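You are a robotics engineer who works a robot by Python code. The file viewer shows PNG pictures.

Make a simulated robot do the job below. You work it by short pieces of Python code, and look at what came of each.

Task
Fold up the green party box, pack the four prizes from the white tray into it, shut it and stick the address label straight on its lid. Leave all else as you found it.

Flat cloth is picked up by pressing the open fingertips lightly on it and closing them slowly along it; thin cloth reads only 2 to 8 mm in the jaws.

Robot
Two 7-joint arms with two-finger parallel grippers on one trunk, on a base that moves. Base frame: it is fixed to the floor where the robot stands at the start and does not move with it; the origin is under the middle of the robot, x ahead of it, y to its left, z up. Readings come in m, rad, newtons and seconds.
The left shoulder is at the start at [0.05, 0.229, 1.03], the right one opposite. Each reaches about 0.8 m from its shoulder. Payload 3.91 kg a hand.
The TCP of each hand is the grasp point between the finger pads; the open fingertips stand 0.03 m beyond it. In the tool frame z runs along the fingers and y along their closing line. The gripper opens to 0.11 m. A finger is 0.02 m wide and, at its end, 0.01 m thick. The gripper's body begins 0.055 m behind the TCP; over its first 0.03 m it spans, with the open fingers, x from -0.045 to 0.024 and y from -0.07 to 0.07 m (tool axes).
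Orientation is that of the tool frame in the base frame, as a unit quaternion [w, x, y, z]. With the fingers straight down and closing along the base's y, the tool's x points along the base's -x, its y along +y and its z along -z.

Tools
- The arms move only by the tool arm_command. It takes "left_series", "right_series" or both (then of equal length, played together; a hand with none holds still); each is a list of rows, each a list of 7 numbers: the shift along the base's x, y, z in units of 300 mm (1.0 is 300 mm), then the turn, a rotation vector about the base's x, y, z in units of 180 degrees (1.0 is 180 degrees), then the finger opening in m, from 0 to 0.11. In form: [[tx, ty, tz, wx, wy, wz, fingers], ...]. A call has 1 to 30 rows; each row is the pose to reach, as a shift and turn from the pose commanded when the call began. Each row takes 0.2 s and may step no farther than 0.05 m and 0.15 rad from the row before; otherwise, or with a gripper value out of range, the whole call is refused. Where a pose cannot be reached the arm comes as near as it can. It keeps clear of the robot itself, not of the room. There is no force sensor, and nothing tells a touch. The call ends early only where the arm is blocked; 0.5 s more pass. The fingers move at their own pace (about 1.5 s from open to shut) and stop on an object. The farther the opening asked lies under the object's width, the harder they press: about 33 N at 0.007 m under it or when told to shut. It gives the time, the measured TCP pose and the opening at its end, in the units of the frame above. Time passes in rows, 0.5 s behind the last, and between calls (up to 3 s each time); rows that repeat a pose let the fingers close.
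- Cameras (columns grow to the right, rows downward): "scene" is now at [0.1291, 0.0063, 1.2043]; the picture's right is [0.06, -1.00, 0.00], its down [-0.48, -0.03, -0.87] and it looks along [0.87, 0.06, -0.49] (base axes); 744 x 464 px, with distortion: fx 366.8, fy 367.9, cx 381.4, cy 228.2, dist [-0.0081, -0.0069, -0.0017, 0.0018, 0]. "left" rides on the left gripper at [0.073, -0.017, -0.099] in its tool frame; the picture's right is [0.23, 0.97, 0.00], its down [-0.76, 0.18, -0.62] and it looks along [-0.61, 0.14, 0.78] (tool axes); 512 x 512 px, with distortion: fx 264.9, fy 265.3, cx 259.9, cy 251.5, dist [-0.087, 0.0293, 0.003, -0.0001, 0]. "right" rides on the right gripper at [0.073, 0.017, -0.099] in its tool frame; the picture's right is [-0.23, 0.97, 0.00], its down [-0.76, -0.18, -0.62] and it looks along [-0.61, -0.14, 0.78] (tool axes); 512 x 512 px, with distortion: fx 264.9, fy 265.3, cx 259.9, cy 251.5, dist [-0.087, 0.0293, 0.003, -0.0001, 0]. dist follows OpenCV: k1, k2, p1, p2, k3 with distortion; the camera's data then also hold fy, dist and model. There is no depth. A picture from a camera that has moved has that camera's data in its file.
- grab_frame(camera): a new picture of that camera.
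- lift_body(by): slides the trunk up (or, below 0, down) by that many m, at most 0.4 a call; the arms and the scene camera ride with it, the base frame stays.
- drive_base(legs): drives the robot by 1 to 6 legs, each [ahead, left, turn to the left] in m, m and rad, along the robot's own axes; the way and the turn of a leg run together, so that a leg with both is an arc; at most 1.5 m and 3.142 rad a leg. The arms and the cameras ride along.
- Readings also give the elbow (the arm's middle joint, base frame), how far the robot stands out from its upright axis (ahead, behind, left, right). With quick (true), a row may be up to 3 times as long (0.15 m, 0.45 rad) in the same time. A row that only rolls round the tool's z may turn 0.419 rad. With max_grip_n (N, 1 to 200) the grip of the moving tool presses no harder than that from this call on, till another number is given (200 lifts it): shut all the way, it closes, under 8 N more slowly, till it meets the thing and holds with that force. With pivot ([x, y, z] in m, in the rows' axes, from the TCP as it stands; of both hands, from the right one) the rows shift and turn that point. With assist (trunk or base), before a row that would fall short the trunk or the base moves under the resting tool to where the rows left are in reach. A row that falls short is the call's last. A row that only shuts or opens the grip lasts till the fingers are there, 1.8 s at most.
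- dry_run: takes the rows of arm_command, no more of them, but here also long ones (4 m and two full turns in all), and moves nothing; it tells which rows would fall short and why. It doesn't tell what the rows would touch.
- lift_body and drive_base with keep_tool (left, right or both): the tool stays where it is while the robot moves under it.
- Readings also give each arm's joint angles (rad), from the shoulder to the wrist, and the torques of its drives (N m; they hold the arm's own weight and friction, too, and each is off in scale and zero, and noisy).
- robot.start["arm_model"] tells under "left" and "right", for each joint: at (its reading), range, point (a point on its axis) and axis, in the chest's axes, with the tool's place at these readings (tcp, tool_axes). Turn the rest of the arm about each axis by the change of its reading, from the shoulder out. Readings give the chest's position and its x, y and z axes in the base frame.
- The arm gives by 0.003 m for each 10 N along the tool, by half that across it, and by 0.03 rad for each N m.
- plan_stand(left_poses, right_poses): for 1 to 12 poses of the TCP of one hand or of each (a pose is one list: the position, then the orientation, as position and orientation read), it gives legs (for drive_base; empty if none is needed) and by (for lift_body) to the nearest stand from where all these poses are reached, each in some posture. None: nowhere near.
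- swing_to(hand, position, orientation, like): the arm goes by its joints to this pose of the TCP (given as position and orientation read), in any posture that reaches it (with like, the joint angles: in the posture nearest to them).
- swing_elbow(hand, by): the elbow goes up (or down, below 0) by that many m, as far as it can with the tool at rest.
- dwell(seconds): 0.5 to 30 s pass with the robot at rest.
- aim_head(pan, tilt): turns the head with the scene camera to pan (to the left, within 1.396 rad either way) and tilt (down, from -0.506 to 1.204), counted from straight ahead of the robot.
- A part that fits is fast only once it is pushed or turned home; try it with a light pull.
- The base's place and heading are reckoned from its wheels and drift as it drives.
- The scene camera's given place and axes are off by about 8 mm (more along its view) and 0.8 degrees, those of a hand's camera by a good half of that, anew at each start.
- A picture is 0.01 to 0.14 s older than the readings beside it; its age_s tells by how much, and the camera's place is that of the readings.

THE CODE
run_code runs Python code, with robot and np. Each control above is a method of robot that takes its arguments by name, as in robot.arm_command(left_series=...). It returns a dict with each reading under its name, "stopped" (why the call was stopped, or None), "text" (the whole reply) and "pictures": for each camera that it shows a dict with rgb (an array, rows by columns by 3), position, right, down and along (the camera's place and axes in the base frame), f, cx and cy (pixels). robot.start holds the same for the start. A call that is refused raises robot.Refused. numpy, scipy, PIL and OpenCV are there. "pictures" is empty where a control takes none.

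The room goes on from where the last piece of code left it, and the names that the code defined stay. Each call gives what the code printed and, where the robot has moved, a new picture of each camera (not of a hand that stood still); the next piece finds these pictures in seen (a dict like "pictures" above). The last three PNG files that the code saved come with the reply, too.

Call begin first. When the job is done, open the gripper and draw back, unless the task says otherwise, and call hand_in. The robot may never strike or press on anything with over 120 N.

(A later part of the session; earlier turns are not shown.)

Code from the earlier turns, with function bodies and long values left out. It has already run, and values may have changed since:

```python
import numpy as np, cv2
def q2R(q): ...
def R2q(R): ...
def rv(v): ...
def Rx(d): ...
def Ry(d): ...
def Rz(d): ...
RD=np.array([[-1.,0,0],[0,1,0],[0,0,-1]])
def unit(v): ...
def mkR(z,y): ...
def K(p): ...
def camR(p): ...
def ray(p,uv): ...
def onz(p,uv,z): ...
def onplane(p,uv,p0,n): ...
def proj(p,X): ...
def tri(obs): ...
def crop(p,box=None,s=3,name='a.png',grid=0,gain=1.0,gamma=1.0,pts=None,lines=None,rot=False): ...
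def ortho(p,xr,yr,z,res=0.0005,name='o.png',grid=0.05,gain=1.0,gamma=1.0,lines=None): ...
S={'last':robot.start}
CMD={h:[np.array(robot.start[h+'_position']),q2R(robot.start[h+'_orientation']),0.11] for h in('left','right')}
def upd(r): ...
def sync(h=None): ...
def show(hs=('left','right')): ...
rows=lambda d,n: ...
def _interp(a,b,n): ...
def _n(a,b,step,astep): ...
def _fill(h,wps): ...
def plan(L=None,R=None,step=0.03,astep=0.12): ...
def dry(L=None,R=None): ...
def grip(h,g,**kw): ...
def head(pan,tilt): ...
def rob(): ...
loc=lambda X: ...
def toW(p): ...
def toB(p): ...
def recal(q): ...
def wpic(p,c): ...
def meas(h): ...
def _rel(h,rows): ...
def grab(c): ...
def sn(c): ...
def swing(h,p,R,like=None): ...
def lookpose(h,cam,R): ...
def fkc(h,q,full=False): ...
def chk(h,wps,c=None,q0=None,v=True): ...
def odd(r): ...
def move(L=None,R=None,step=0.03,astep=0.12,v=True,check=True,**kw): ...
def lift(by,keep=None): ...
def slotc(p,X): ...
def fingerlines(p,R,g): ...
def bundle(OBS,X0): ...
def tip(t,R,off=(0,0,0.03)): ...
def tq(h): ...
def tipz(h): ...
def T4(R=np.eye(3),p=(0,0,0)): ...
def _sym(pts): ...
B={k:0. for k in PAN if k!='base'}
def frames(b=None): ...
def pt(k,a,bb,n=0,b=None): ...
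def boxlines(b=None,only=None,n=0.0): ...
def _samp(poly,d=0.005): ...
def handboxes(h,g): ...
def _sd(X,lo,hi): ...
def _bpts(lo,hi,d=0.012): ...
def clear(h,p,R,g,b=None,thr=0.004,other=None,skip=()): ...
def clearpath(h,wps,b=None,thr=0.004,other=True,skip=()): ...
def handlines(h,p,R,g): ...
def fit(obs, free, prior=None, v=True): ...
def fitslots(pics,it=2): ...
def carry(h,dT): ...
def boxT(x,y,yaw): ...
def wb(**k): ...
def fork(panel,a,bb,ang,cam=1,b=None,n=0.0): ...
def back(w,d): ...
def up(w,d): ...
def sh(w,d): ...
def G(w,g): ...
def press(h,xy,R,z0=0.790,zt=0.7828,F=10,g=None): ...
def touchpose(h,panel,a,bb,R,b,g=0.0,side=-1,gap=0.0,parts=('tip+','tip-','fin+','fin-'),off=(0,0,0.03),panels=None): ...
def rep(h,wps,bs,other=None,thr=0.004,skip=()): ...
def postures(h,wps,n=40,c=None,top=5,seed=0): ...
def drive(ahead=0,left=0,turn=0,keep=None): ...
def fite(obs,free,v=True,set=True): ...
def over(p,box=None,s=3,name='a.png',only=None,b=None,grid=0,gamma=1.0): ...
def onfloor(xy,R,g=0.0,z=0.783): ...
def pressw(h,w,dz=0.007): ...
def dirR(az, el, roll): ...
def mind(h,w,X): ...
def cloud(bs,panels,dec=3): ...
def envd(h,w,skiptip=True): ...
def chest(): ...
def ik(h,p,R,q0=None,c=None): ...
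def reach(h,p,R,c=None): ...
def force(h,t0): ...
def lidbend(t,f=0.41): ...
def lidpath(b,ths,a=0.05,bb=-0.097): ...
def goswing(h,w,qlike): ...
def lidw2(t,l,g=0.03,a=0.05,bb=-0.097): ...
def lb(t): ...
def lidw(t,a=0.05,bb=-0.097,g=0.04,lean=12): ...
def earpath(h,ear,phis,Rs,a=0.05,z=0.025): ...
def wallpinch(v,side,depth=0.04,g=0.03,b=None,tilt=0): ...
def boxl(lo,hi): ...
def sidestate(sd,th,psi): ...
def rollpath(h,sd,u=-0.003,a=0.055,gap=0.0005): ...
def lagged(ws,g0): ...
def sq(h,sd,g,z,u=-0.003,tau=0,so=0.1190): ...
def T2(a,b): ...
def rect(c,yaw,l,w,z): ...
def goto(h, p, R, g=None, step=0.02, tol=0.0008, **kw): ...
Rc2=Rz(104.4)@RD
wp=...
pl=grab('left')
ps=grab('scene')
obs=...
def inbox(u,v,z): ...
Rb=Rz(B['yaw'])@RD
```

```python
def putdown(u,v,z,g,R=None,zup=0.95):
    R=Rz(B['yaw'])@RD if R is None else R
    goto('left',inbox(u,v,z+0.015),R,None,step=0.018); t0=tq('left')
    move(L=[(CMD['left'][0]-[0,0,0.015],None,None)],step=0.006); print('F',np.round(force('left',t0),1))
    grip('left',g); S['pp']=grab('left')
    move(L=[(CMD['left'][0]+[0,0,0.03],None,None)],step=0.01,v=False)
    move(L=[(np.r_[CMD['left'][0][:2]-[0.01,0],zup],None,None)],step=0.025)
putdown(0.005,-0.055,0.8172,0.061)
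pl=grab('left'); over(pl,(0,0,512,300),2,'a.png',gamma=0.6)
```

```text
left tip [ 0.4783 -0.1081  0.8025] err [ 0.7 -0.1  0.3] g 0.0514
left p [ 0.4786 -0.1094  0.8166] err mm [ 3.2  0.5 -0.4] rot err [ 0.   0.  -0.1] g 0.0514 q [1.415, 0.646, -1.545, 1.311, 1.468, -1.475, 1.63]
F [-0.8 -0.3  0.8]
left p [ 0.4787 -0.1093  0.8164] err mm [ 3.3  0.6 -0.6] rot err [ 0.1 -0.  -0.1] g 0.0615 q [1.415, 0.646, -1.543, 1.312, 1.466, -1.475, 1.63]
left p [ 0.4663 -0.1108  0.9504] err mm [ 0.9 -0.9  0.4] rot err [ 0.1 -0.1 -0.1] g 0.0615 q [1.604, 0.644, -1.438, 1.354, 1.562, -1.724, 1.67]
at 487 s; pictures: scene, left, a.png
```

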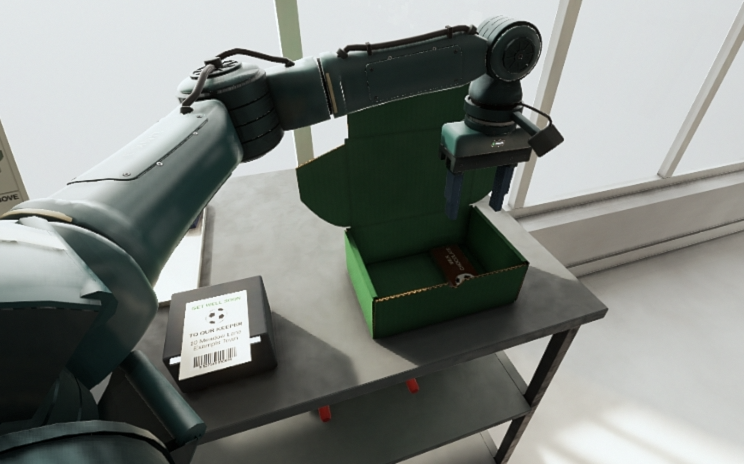

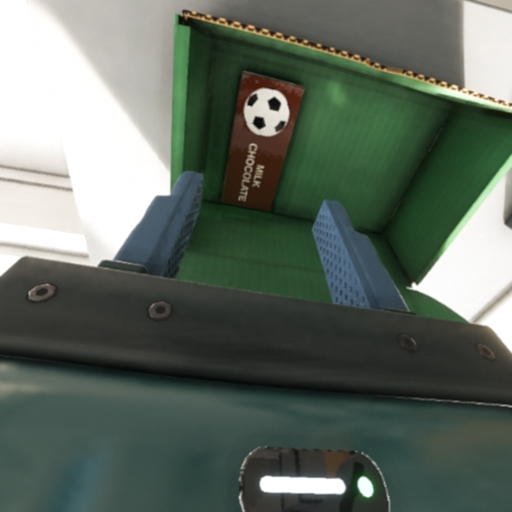

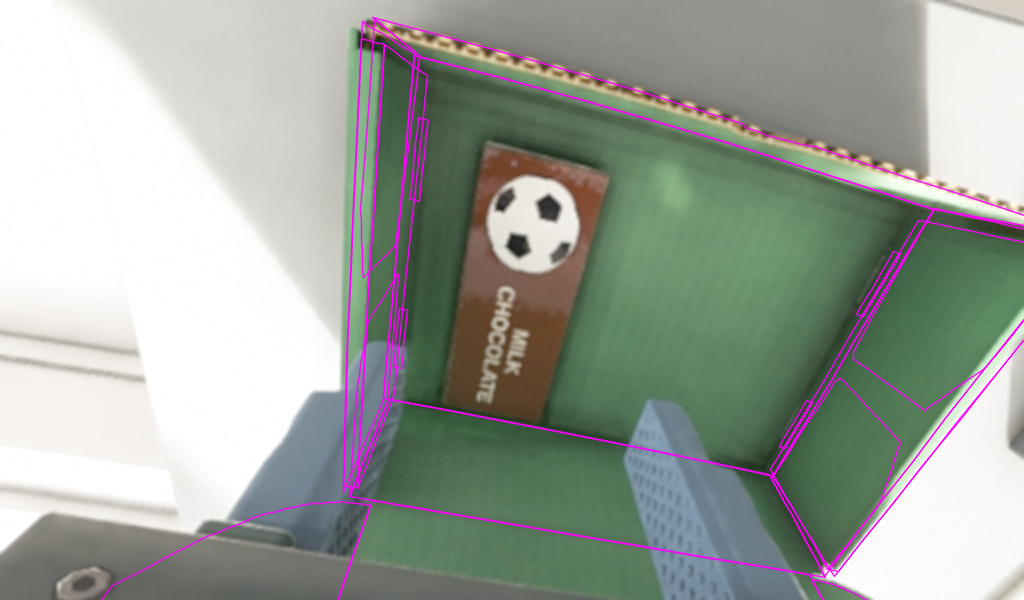

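```python
OUT=[(np.array([0.44,-0.05,0.98]),RD,None),(np.array([0.44,0.17,0.98]),RD,None),(np.array([0.50,0.28,0.97]),RD,None)]
move(L=OUT[1:])
c,Rc=chest(); d=Rc.T@np.array([0.03,0.02,0]); drive(d[0],d[1],0)
move(L=[(np.array([0.74,0.34,0.92]),RD,0.09)])
goto('left',(0.785,0.335,0.86),RD,0.09)
pl=grab('left'); ortho(pl,(0.72,0.88),(0.28,0.42),0.797,0.0002,'a.png',0.01)
```

```text
left p [0.5016 0.2812 0.9681] err mm [ 1.6  1.2 -1.9] rot err [-0.4 -0.3 -0.3] g 0.0615 q [1.611, 1.932, -1.312, 2.173, 1.73, -1.815, 1.227]
chest [0.0057 0.2359 1.0806] heading -0.971
left p [0.7403 0.3391 0.9228] err mm [ 0.3 -0.9  2.8] rot err [-0.4 -0.2 -0.2] g 0.0896 q [1.457, 1.611, -1.36, 1.244, 1.546, -1.662, 0.602]
left tip [0.7848 0.3346 0.8291] err [-0.4 -0.3 -0.9] g 0.0896
at 495 s; pictures: scene, right, left, a.png
```

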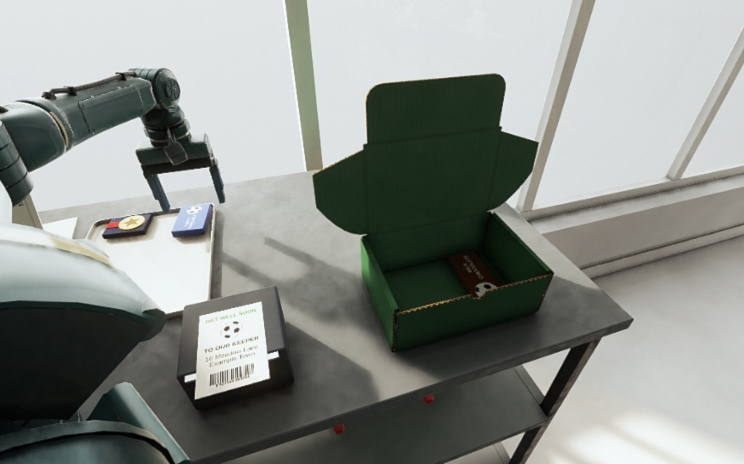

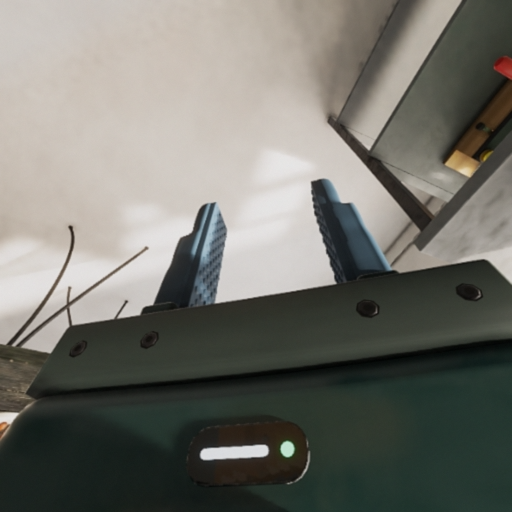

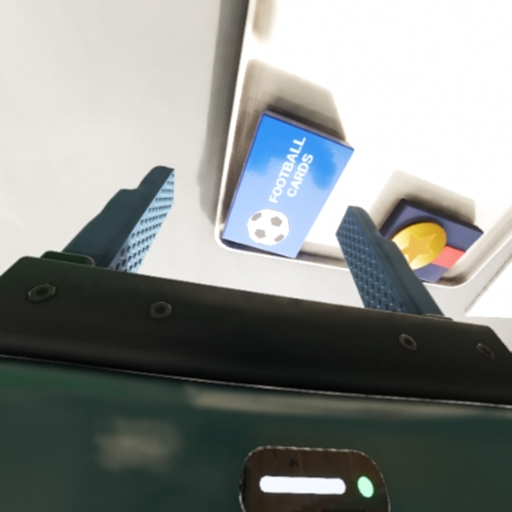

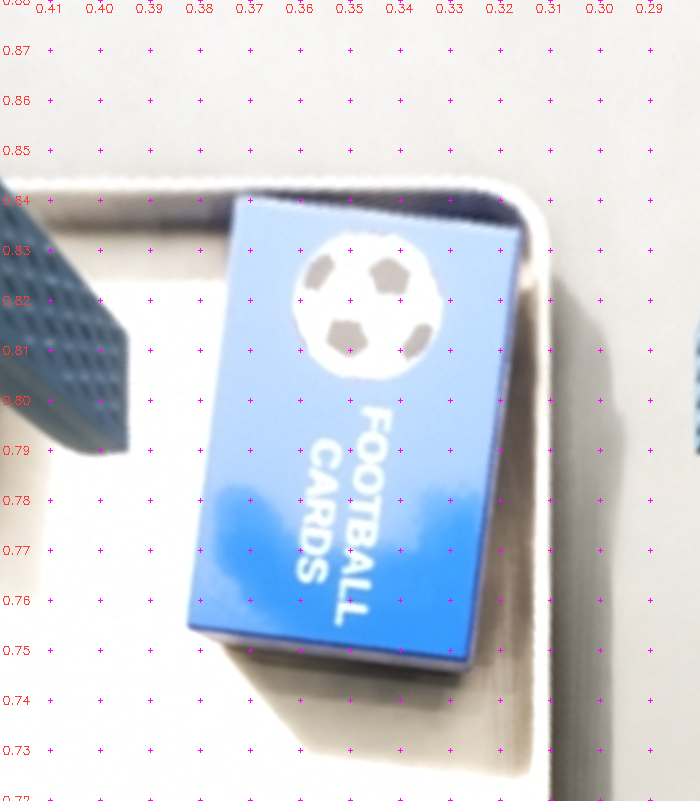

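```python
move(L=[(np.array([0.733,0.3615,0.86]),RD,0.075)])
goto('left',(0.733,0.3615,0.831),RD,0.075,step=0.01,tol=0.0004)
pl=grab('left'); p_,R_=meas('left')
crop(pl,(130,110,290,270),6,'a.png',lines=handlines('left',p_,R_,0.075)[24:30]+[[(0.70,0.313,0.793),(0.83,0.313,0.793)],rect((0.7945,0.3494),-6.6,0.0873,0.057,0.797)])
print(list(handboxes('left',0.075)))
```

```text
left p [0.7308 0.3621 0.8635] err mm [-2.2  0.6  3.5] rot err [-0.2 -0.2  0.2] g 0.0776 q [1.297, 1.686, -1.433, 1.297, 1.639, -1.445, 0.586]
left tip [0.732  0.3605 0.8009] err [-1.1 -1.  -0.1] g 0.0749
['body', 'nub', 'wrist', 'cam', 'tip+', 'fin+', 'tip-', 'fin-']
at 498 s; pictures: scene, left, a.png
```

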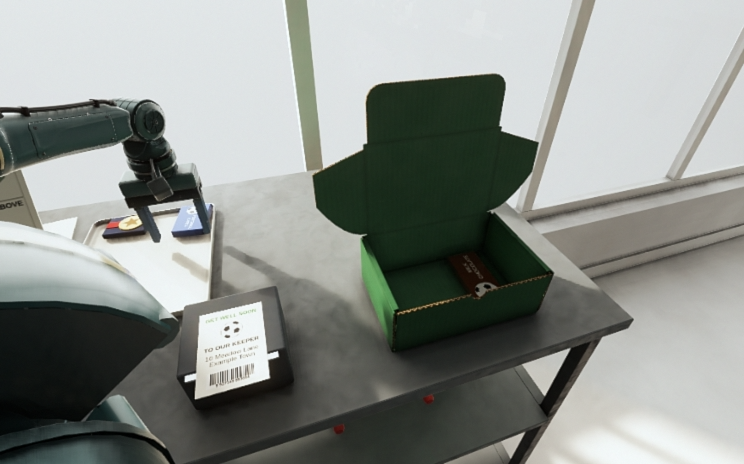

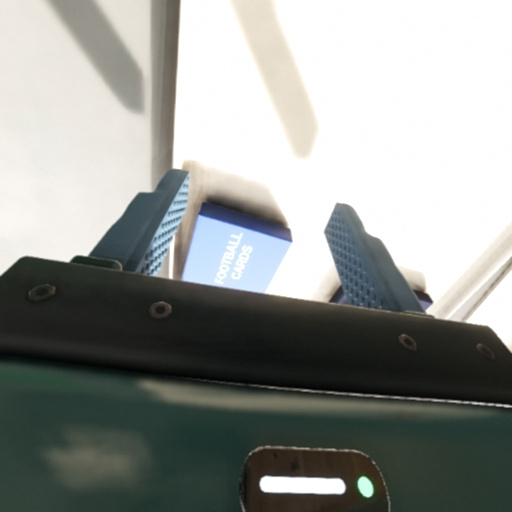

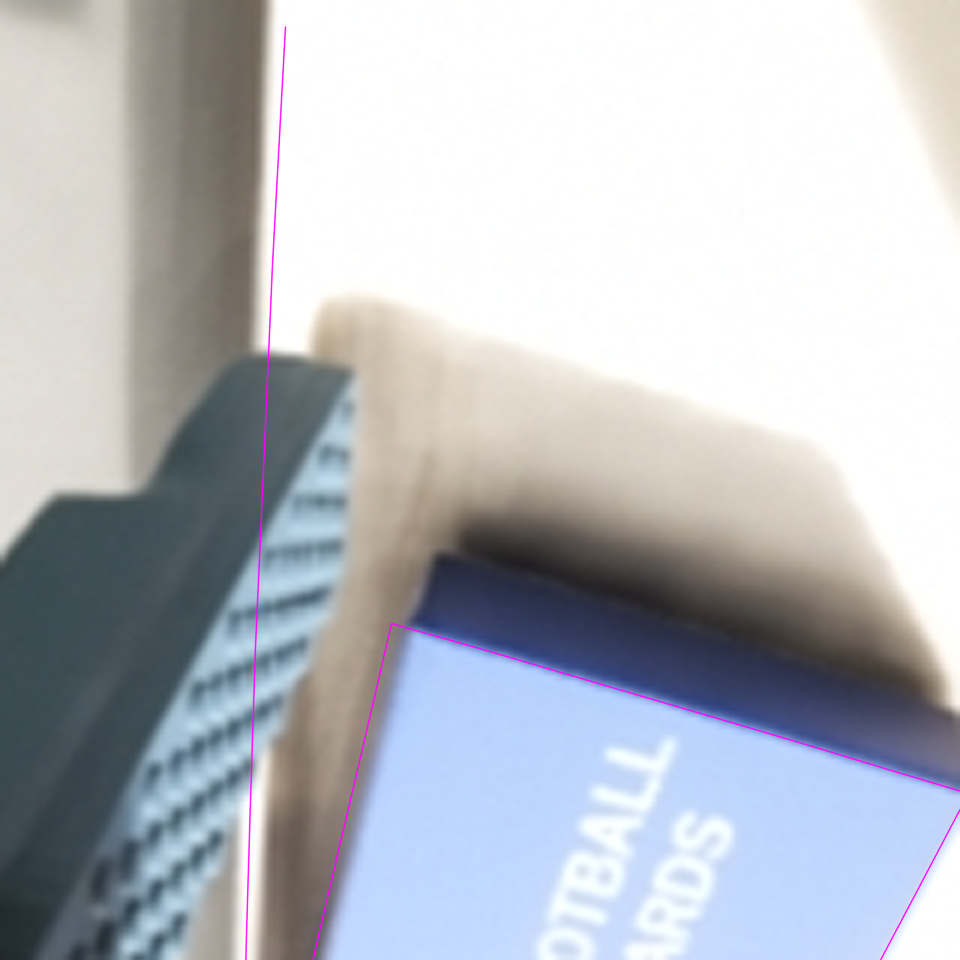

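```python
print('pad',onz(pl,[(189,171.5),(187,209)],tipz('left')[2]))
print('card',onz(pl,[(198,214.5),(183.5,269)],0.797))
print('rim',onz(pl,[(173.5,260),(170,260)],0.793))
yc=onz(pl,(198,214.5),0.797)[1]; yp=onz(pl,[(189,171.5),(187,209)],tipz('left')[2])[:,1].mean()
dy=(yc-0.0018)-yp; print(dy)
```

```text
pad [[0.7229 0.3219 0.8009]
 [0.7437 0.3224 0.8009]]
card [[0.7482 0.3279 0.797 ]
 [0.7904 0.3222 0.797 ]]
rim [[0.7879 0.3148 0.793 ]
 [0.7884 0.3125 0.793 ]]
0.003891820202434393
at 498 s; pictures: none, as the robot has not moved
```

```python
y0=meas('left')[0][1]+0.0036
goto('left',(0.733,y0,0.829),RD,0.075,step=0.005,tol=0.0004); t0=tq('left')
move(L=[(CMD['left'][0]+[0,0,-0.010],None,None)],step=0.004); print(force('left',t0).round(1))
move(L=[(CMD['left'][0]+[0.015,0,0],None,None)],step=0.004); print(force('left',t0).round(1))
pl=grab('left')
crop(pl,(130,110,350,290),5,'a.png',lines=[[(0.70,0.3148,0.793),(0.83,0.3148,0.793)],rect((0.7945,0.3512),-6.6,0.0873,0.057,0.797)])
```

```text
left tip [0.7332 0.3635 0.7996] err [ 0.1 -0.5  0.6] g 0.0749
left p [0.7335 0.3632 0.8211] err mm [-1.2  0.7  2.8] rot err [-0.1 -0.2  0.2] g 0.0749 q [1.229, 1.648, -1.504, 1.251, 1.686, -1.316, 0.567]
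[ 0.  -0.3  1.7]
left p [0.7485 0.3634 0.8185] err mm [-1.1  0.9  0.2] rot err [-0.1 -0.1  0.2] g 0.0749 q [1.23, 1.6, -1.494, 1.157, 1.689, -1.332, 0.52]
[-0.  -0.7  0.5]
at 501 s; pictures: scene, left, a.png
```

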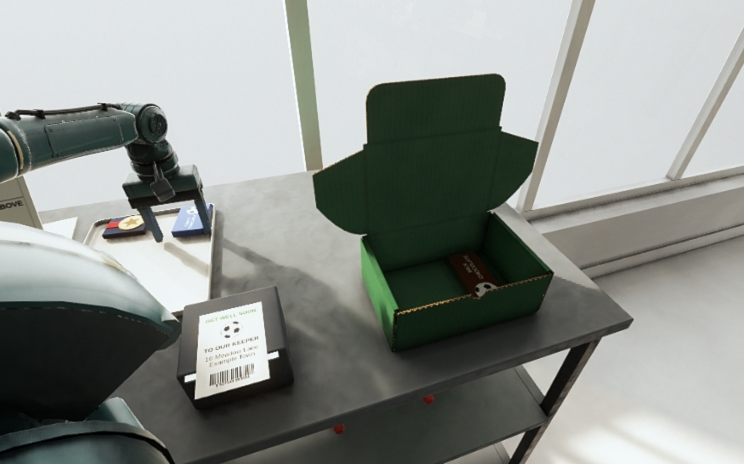

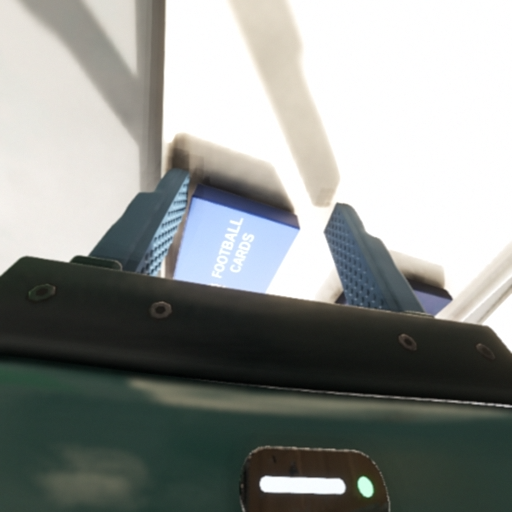

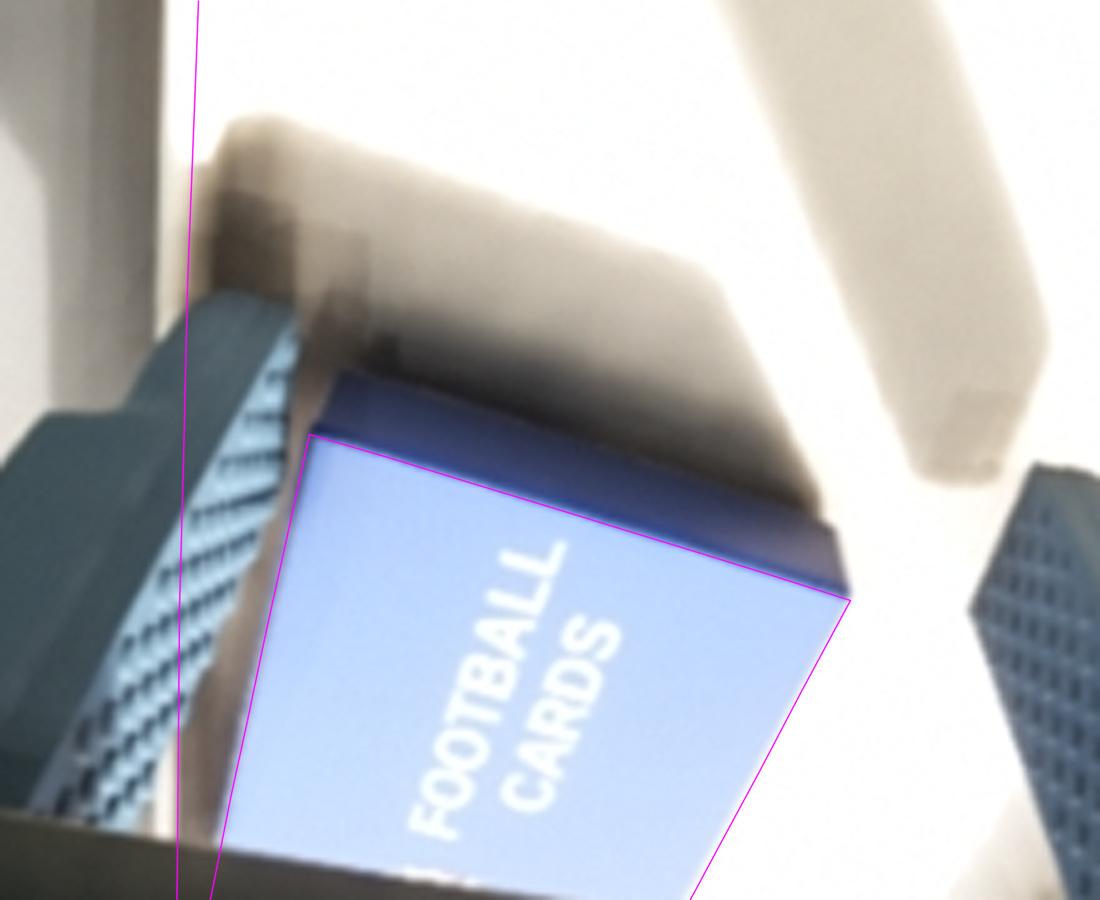

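```python
padc=CMD['left'][0]+np.array([0.002,-0.0375+0.0006,-0.001]); Rk=Rz(-6.6)@RD
def pp(g,dy=0): return (padc+Rk[:,1]*(g/2+dy),Rk,g)
move(L=[pp(0.075)],astep=0.06,v=False)
for g in (0.069,0.063): move(L=[pp(g)],v=False)
move(L=[(pp(0.057,0.001)[0],Rk,0.057)],v=False)
grip('left',0.0,max_grip_n=12)
move(L=[(CMD['left'][0]+[-0.02,0.004,0],None,None),(CMD['left'][0]+[-0.095,0.04,0],None,None)],step=0.012)
pl=grab('left')
```

```text
left p [0.7562 0.3557 0.8181] err mm [1.2 0.8 0.8] rot err [0.  0.  0.3] g 0.0574 q [1.225, 1.56, -1.482, 1.112, 1.684, -1.34, 0.398]
left p [0.6598 0.3955 0.8182] err mm [-0.2  0.6  0.9] rot err [0.  0.  0.3] g 0.0574 q [1.19, 1.901, -1.559, 1.621, 1.681, -1.218, 0.564]
at 507 s; pictures: scene, left
```

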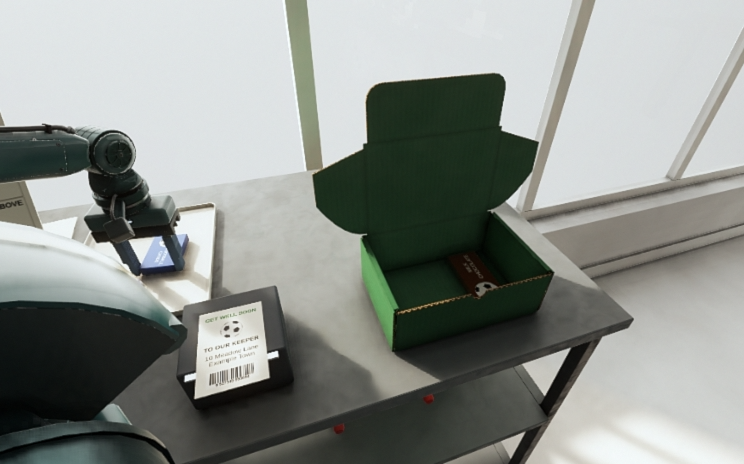

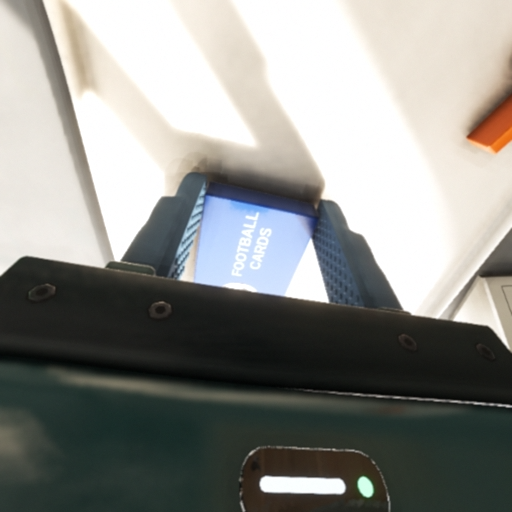

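```python
c0=onz(pl,[(205.5,193.5),(315,217)],0.797); print(c0); cc=c0.mean(0)+Rz(-6.6)@np.array([0.0435,0,0]); print(cc)
grip('left',0.076,v=False)
goto('left',(cc[0],cc[1],0.8165),Rk,0.076,step=0.012)
grip('left',0.0,max_grip_n=15)
move(L=[(CMD['left'][0]+[0,0,0.05],None,None)],step=0.015)
```

```text
[[0.6525 0.3667 0.797 ]
 [0.6594 0.4207 0.797 ]]
[0.6992 0.3887 0.797 ]
left tip [0.6991 0.3879 0.7846] err [-0.  -0.7 -1.9] g 0.0766
left p [0.699  0.3876 0.8146] err mm [0.2 1.2 1.4] rot err [ 0.1 -0.   0.2] g 0.0574 q [1.19, 1.782, -1.532, 1.429, 1.702, -1.251, 0.489]
left p [0.6974 0.3864 0.8645] err mm [-1.4 -0.   1.3] rot err [ 0.1 -0.   0.2] g 0.0574 q [1.216, 1.822, -1.403, 1.461, 1.677, -1.407, 0.497]
at 512 s; pictures: scene, left
```

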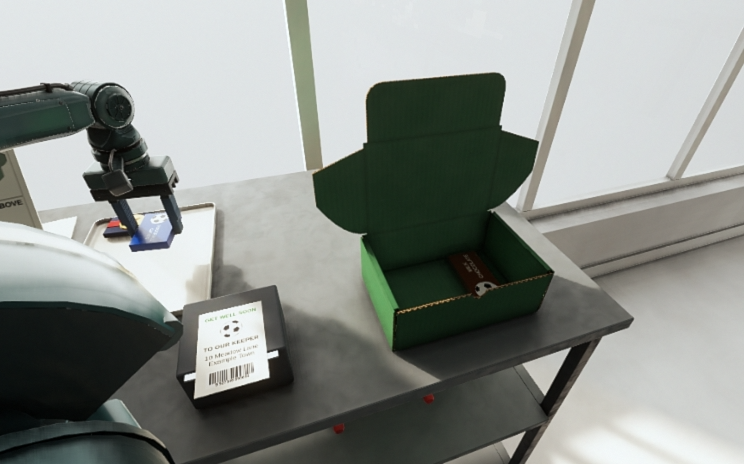

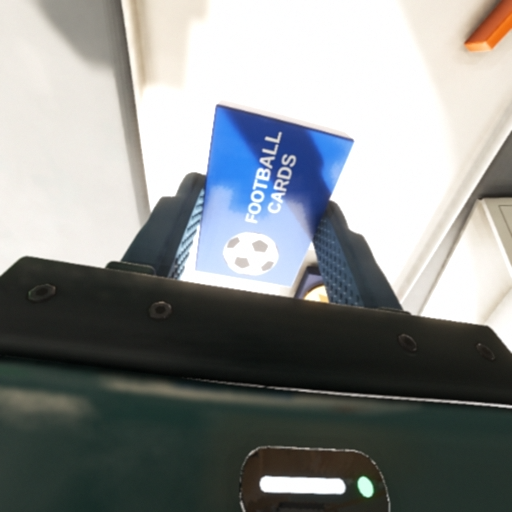

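```python
Rb=Rz(B['yaw'])@RD
IN=[(np.array([0.64,0.36,0.95]),RD,None),(np.array([0.52,0.26,0.97]),RD,None),(np.array([0.455,0.17,0.97]),RD,None)]
wp=IN+[(np.array([0.46,-0.03,0.97]),Rb,None),(inbox(0.012,0.018,0.92),Rb,None)]
chk('left',wp); clearpath('left',[(w[0],w[1],0.058) for w in wp],thr=0.015)
move(L=wp)
pl=grab('left'); over(pl,(0,0,512,300),3,'a.png',gamma=0.6,grid=20)
```

```text
left worst err mm 0.0 max reach 0.465 q end [ 1.34  0.79 -1.15  1.63  1.42 -1.84  1.76]
left clear: {}
left p [ 0.4858 -0.0331  0.9227] err mm [0.6 2.  2.7] rot err [0.  0.1 0.2] g 0.0569 q [1.473, 0.831, -1.36, 1.644, 1.517, -1.714, 1.766]
at 518 s; pictures: scene, left, a.png
```

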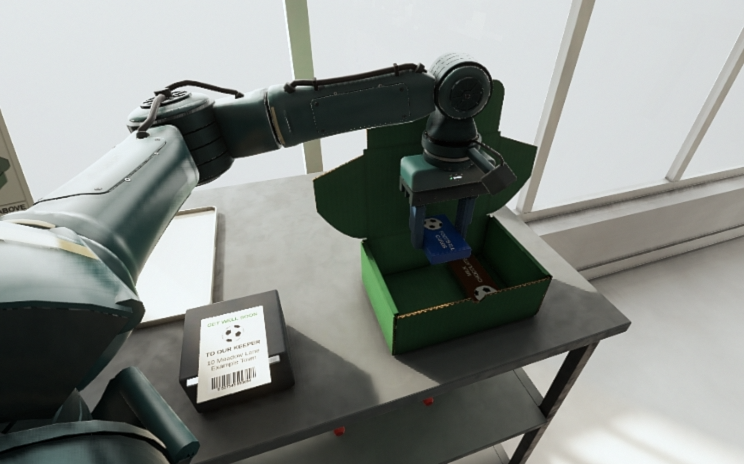

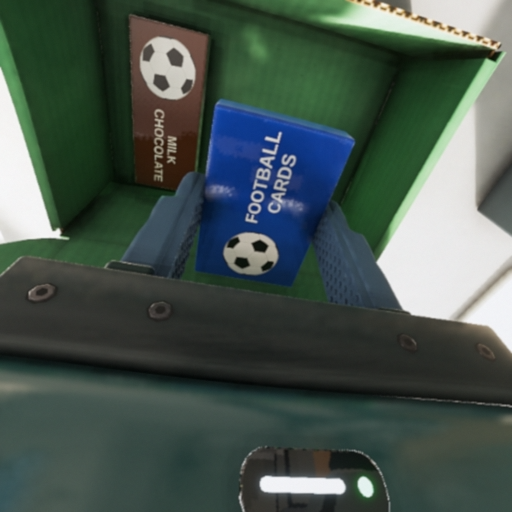

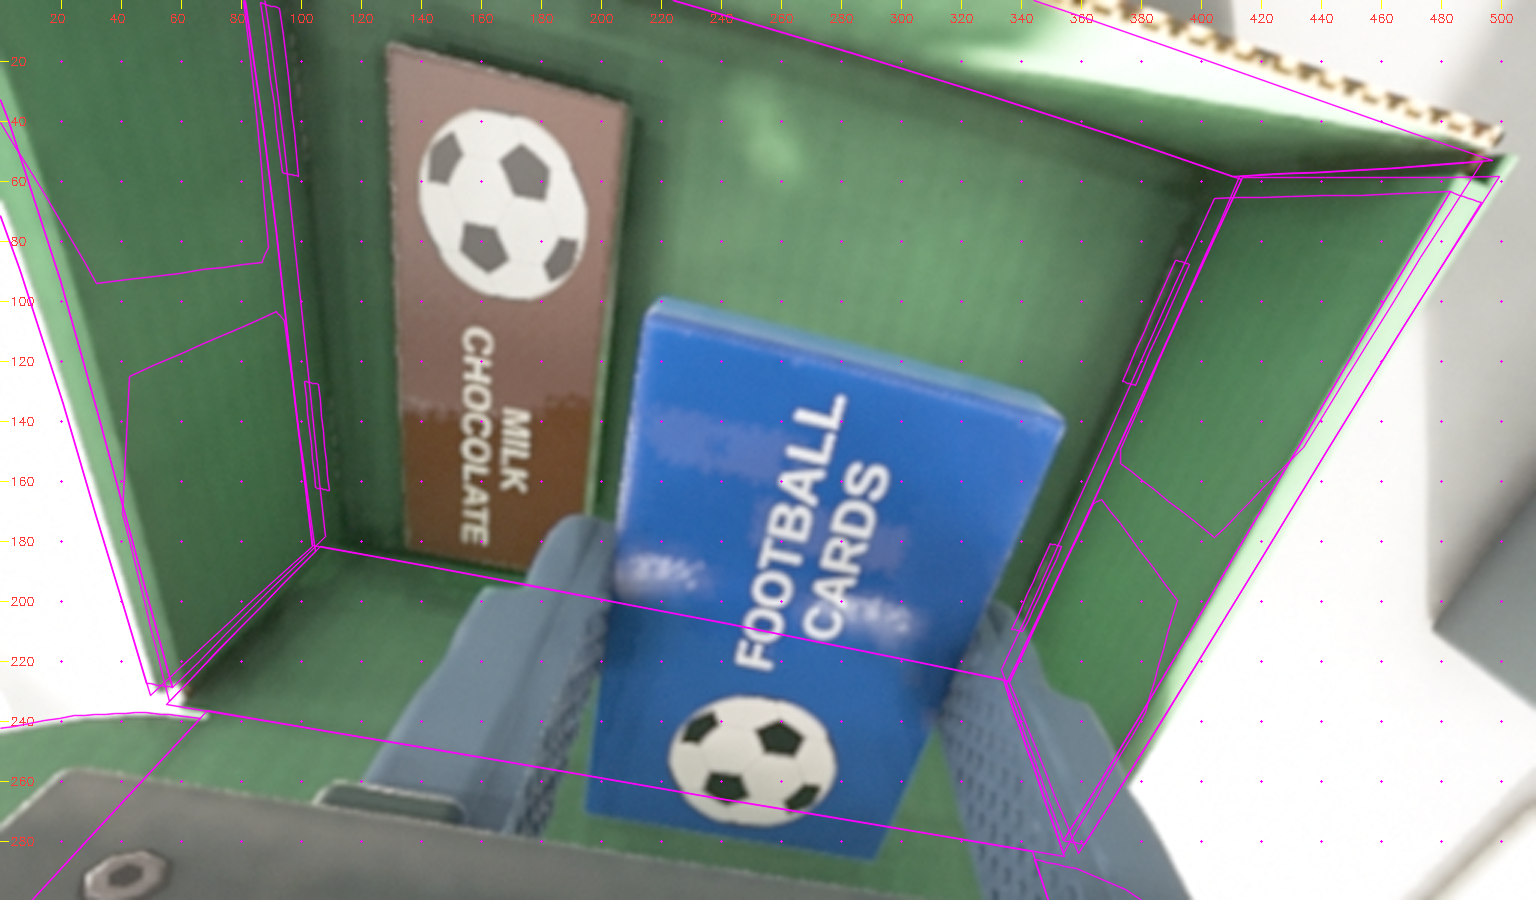

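```python
B['x']=0.471; B['y']=-0.051
print(onz(pl,[(208,35),(195,170),(129,15)],0.795))
putdown(0.013,0.019,0.8165,0.067)
pl=grab('left'); ortho(pl,(0.38,0.56),(-0.18,0.08),0.797,0.0003,'a.png',0.02,gamma=0.7)
move(L=OUT[1:])
move(L=[(np.array([0.74,0.44,0.93]),RD,0.095),(tip([0.80,0.468,0.83],Ry(-10)@RD),Ry(-10)@RD,0.095)])
pl=grab('left'); ortho(pl,(0.74,0.88),(0.40,0.56),0.791,0.0002,'b.png',0.01)
```

```text
[[ 0.4182 -0.0829  0.795 ]
 [ 0.5148 -0.0835  0.795 ]
 [ 0.418  -0.1341  0.795 ]]
left tip [ 0.4851 -0.0323  0.8019] err [ 1.  -0.2  0.4] g 0.0569
left p [ 0.4861 -0.0312  0.8171] err mm [0.1 0.8 1.1] rot err [0.  0.1 0.2] g 0.0569 q [1.279, 0.826, -1.415, 1.618, 1.375, -1.518, 1.747]
F [-0.1 -0.5 -0.1]
left p [ 0.486  -0.0312  0.8173] err mm [-0.   0.8  1.3] rot err [0.  0.1 0.2] g 0.0675 q [1.279, 0.826, -1.415, 1.618, 1.374, -1.518, 1.747]
left p [ 0.4752 -0.0322  0.9518] err mm [-0.9 -0.2  1.8] rot err [0.  0.1 0.2] g 0.0675 q [1.541, 0.822, -1.349, 1.662, 1.571, -1.77, 1.803]
left p [0.4992 0.2831 0.9711] err mm [-0.8  3.1  1.1] rot err [-0.2 -0.1  0. ] g 0.0675 q [1.546, 1.929, -1.265, 2.29, 1.768, -1.772, 1.356]
left p [0.7954 0.47   0.8565] err mm [ 0.6  2.  -3. ] rot err [-0.2 -0.1 -0.1] g 0.095 q [1.389, 1.696, -1.618, 0.949, 1.688, -1.227, 0.218]
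at 530 s; pictures: scene, left, a.png, b.png
```

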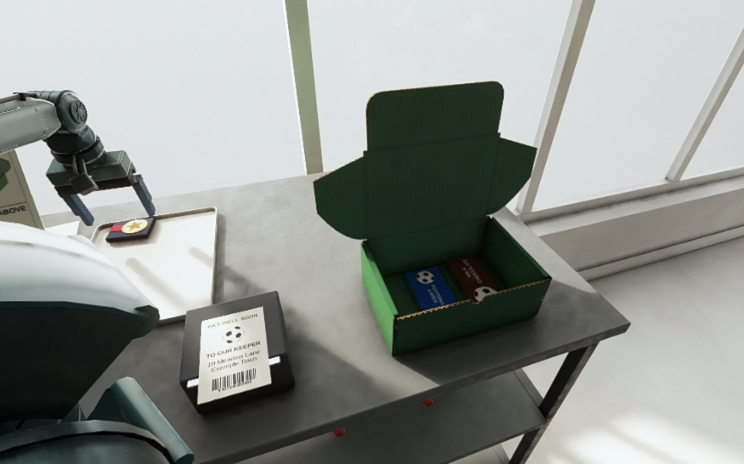

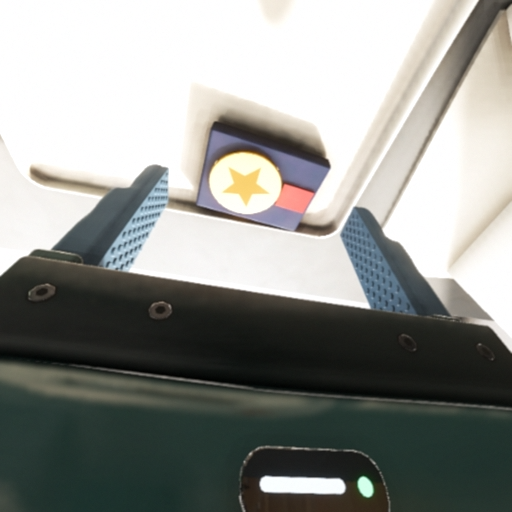

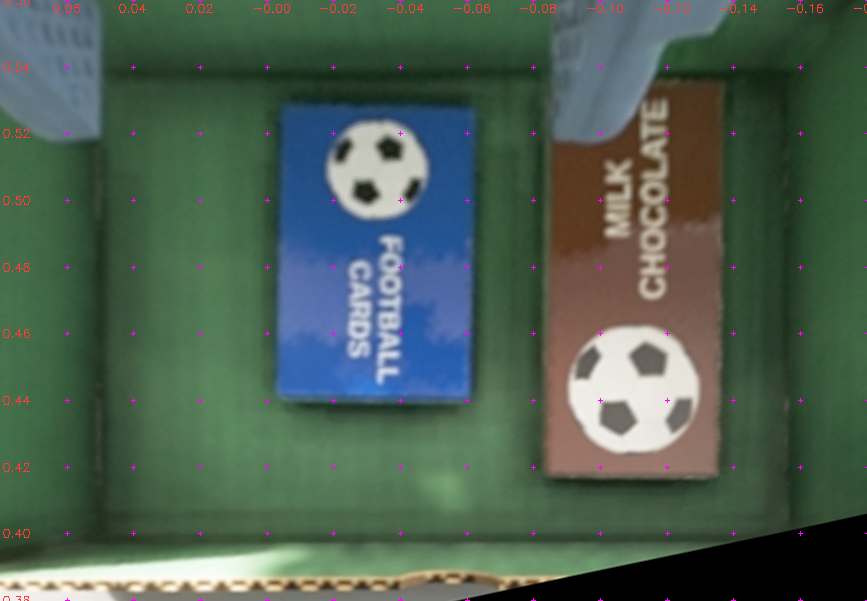

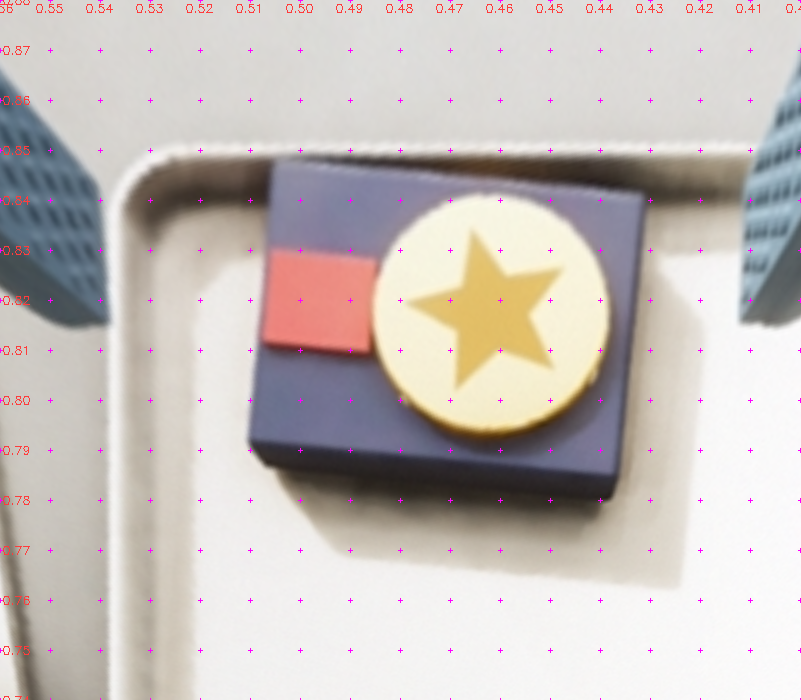

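```python
Rm=Rz(-5.3)@Ry(-10)@RD
print(reach('left',tip([0.813,0.4705,0.7865],Rm),Rm))
goto('left',tip([0.812,0.4705,0.803],Rm),Rm,0.091,step=0.012); t0=tq('left')
move(L=[(CMD['left'][0]+[0,0,-0.0165],None,None)],step=0.005); print(force('left',t0).round(1),tipz('left'))
grip('left',0.0,max_grip_n=15); zg=tipz('left')[2]
move(L=[(CMD['left'][0]+[-0.003,0,0.003],None,None),(CMD['left'][0]+[-0.012,0,0.05],None,None)],step=0.012)
```

```text
0.5791959217064134
left tip [0.813  0.4684 0.8016] err [ 1.1 -2.1 -1.4] g 0.0914
left p [0.8053 0.4686 0.8162] err mm [-1.7  0.5  1.6] rot err [-0.1  0.   0. ] g 0.0914 q [1.311, 1.597, -1.733, 0.801, 1.874, -1.101, 0.038]
[ 1.5 -0.6 -2.7] [0.8105 0.4681 0.7867]
left p [0.8051 0.4688 0.8161] err mm [-1.9  0.6  1.5] rot err [0. 0. 0.] g 0.0745 q [1.311, 1.599, -1.733, 0.803, 1.873, -1.101, 0.04]
left p [0.794  0.4705 0.8677] err mm [-1.1  2.4  3.1] rot err [-0.2 -0.1  0.1] g 0.0744 q [1.377, 1.707, -1.553, 0.955, 1.674, -1.269, 0.126]
at 535 s; pictures: scene, left
```

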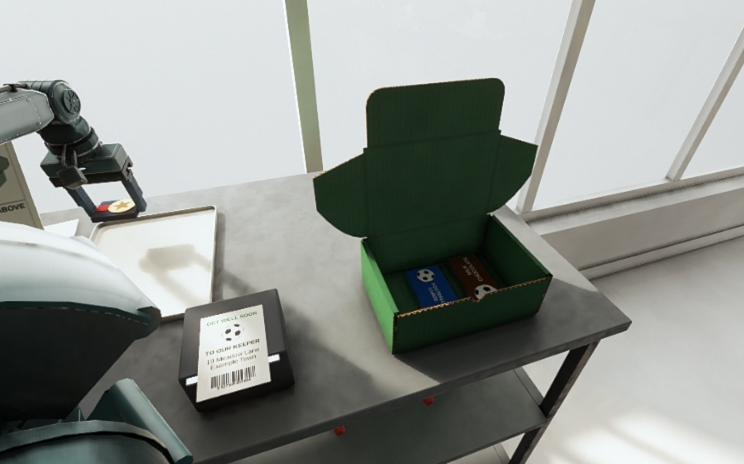

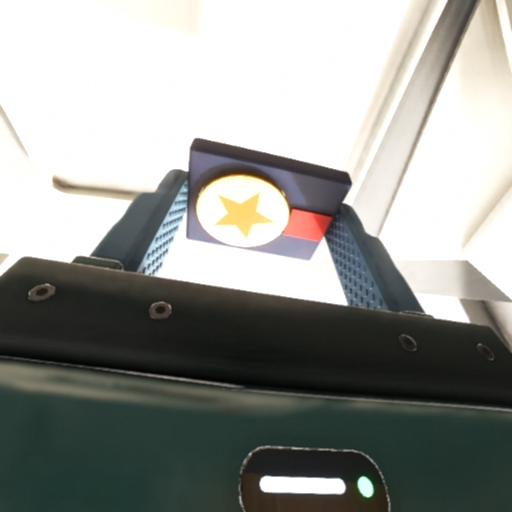

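```python
Rm2=Rb@RD.T@Ry(-10)@RD; Rt=Ry(-10)@RD
wp=[(np.array([0.72,0.42,0.94]),Rt,None)]+[(w[0],Rt,None) for w in IN]+[(np.array([0.46,-0.03,0.97]),Rm2,None),(tip([0.485,-0.032,0.88],Rm2),Rm2,None)]
chk('left',wp); clearpath('left',[(w[0],w[1],0.075) for w in wp+[(tip([0.485,-0.032,0.804],Rm2),Rm2,None)]],thr=0.015)
move(L=wp)
goto('left',tip([0.485,-0.032,0.818],Rm2),Rm2,None); t0=tq('left')
move(L=[(CMD['left'][0]-[0,0,tipz('left')[2]-0.8040],None,None)],step=0.005); print(force('left',t0).round(1),tipz('left'))
grip('left',0.085)
move(L=[(CMD['left'][0]+[0,0,0.03],None,None)],step=0.01,v=False)
move(L=[(np.array([0.465,-0.04,0.96]),Rb,None)])
pl=grab('left')
```

```text
left worst err mm 0.1 max reach 0.538 q end [ 1.39  0.8  -1.3   1.75  1.3  -1.78  1.86]
left clear: {}
left p [ 0.4799 -0.0326  0.911 ] err mm [ 0.1 -0.7  1.5] rot err [-0.3 -0.1  0.2] g 0.0744 q [1.361, 0.798, -1.26, 1.754, 1.281, -1.801, 1.854]
left tip [ 0.4838 -0.0299  0.8178] err [-1.3  2.2 -0.2] g 0.0744
left p [ 0.4789 -0.0319  0.8331] err mm [0.2 1.1 0.1] rot err [-0.2 -0.1  0.2] g 0.0744 q [1.218, 0.798, -1.312, 1.737, 1.161, -1.66, 1.857]
[ 0.5  0.1 -0.3] [ 0.4842 -0.032   0.8036]
left p [ 0.4788 -0.032   0.8333] err mm [0.1 1.  0.3] rot err [-0.3 -0.1  0.2] g 0.0851 q [1.218, 0.798, -1.312, 1.737, 1.161, -1.658, 1.857]
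left p [ 0.4648 -0.0389  0.9637] err mm [-0.2  1.1  3.7] rot err [-0.4 -0.1  0.2] g 0.0851 q [1.445, 0.77, -1.189, 1.665, 1.501, -1.868, 1.833]
at 547 s; pictures: scene, left
```

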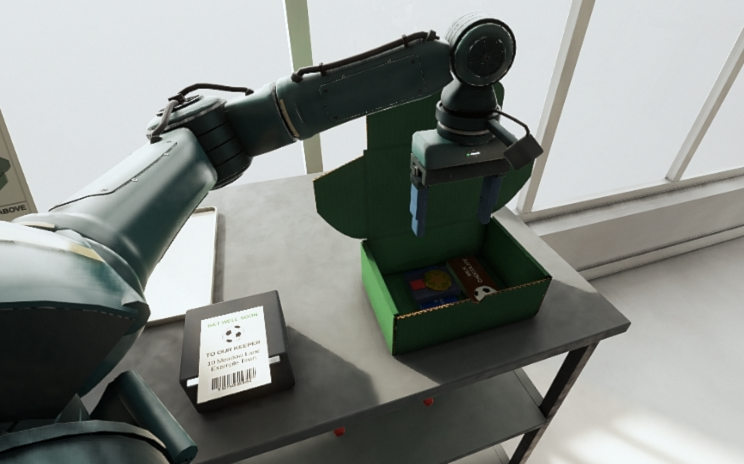

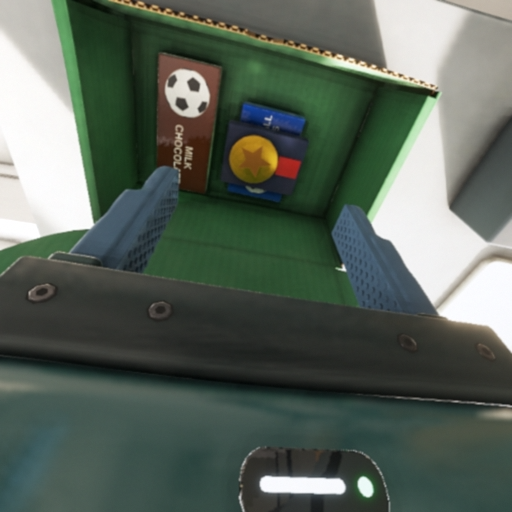

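```python
Rw=Rz(-20)@RD
wp=[(np.array([0.45,0.17,0.97]),RD,0.05),(np.array([0.52,0.28,0.97]),RD,None),(np.array([0.575,0.47,0.93]),Rw,None),(np.array([0.578,0.497,0.87]),Rw,None)]
o=chk('left',wp+[(np.array([0.578,0.497,0.815]),Rw,None)]); Q=np.array([x[2] for x in o]); print(Q.min(0).round(2),Q.max(0).round(2))
move(L=wp); print(toW(S['last']['left_elbow']))
pl=grab('left'); ortho(pl,(0.54,0.64),(0.45,0.56),0.798,0.00015,'a.png',0.01)
```

```text
left worst err mm 0.0 max reach 0.420 q end [ 1.46  2.28 -1.82  1.83  1.56 -1.23  0.17]
[ 1.32  0.84 -1.82  1.76  1.52 -1.87  0.16] [ 1.46  2.32 -1.05  2.3   1.77 -1.23  1.9 ]
left p [0.5792 0.4971 0.8722] err mm [1.2 0.1 2.2] rot err [0.1 0.2 0.3] g 0.0504 q [1.525, 2.325, -1.656, 1.854, 1.571, -1.45, 0.152]
[0.3102 0.624  1.096 ]
at 552 s; pictures: scene, left, a.png
```

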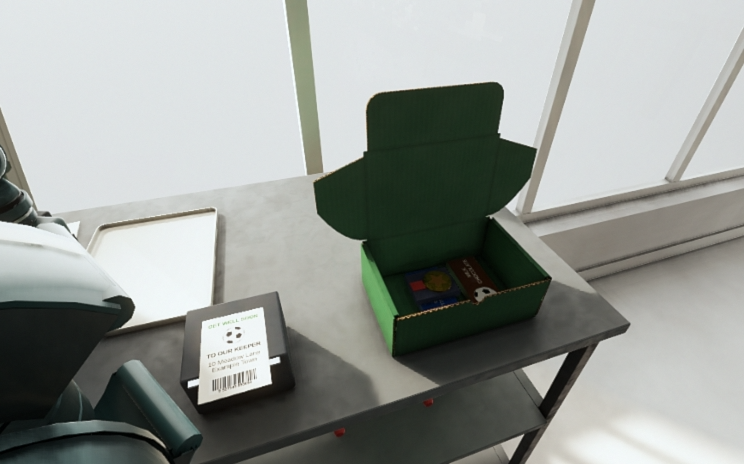

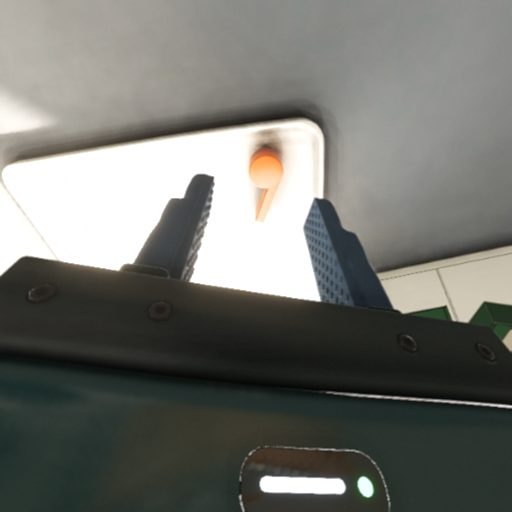

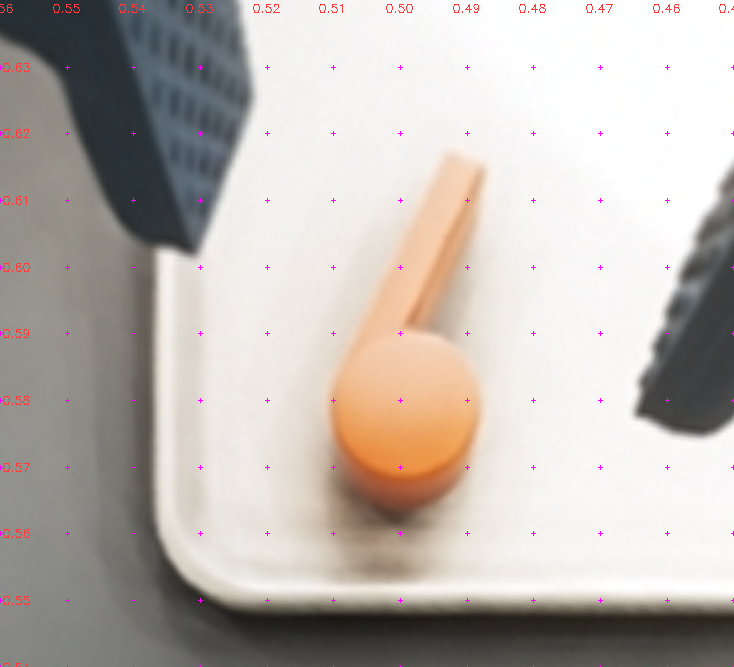

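```python
Rw=Rz(-25)@RD
goto('left',(0.5805,0.4985,0.836),Rw,0.036,step=0.012); t0=tq('left')
move(L=[(CMD['left'][0]-[0,0,tipz('left')[2]-0.787],None,None)],step=0.006); print(force('left',t0).round(1),tipz('left'))
grip('left',0.0,max_grip_n=12); zg=tipz('left')[2]
move(L=[(CMD['left'][0]+[0,0,0.05],None,None)],step=0.012)
```

```text
left tip [0.5801 0.4989 0.8035] err [-0.4  0.4 -2.5] g 0.0357
left p [0.5813 0.4983 0.8181] err mm [-0.5  0.   1.5] rot err [-0.1  0.   0.1] g 0.0357 q [1.536, 2.295, -1.806, 1.817, 1.532, -1.309, 0.061]
[ 0.2 -0.2 -0.8] [0.5812 0.4982 0.7881]
left p [0.5809 0.4997 0.818 ] err mm [-0.9  1.5  1.4] rot err [-0.1  0.   0.1] g 0.0219 q [1.536, 2.295, -1.806, 1.815, 1.532, -1.309, 0.058]
left p [0.5812 0.4985 0.8678] err mm [-0.6  0.2  1.2] rot err [-0.1  0.   0.1] g 0.0219 q [1.511, 2.321, -1.651, 1.843, 1.58, -1.44, 0.056]
at 558 s; pictures: scene, left
```

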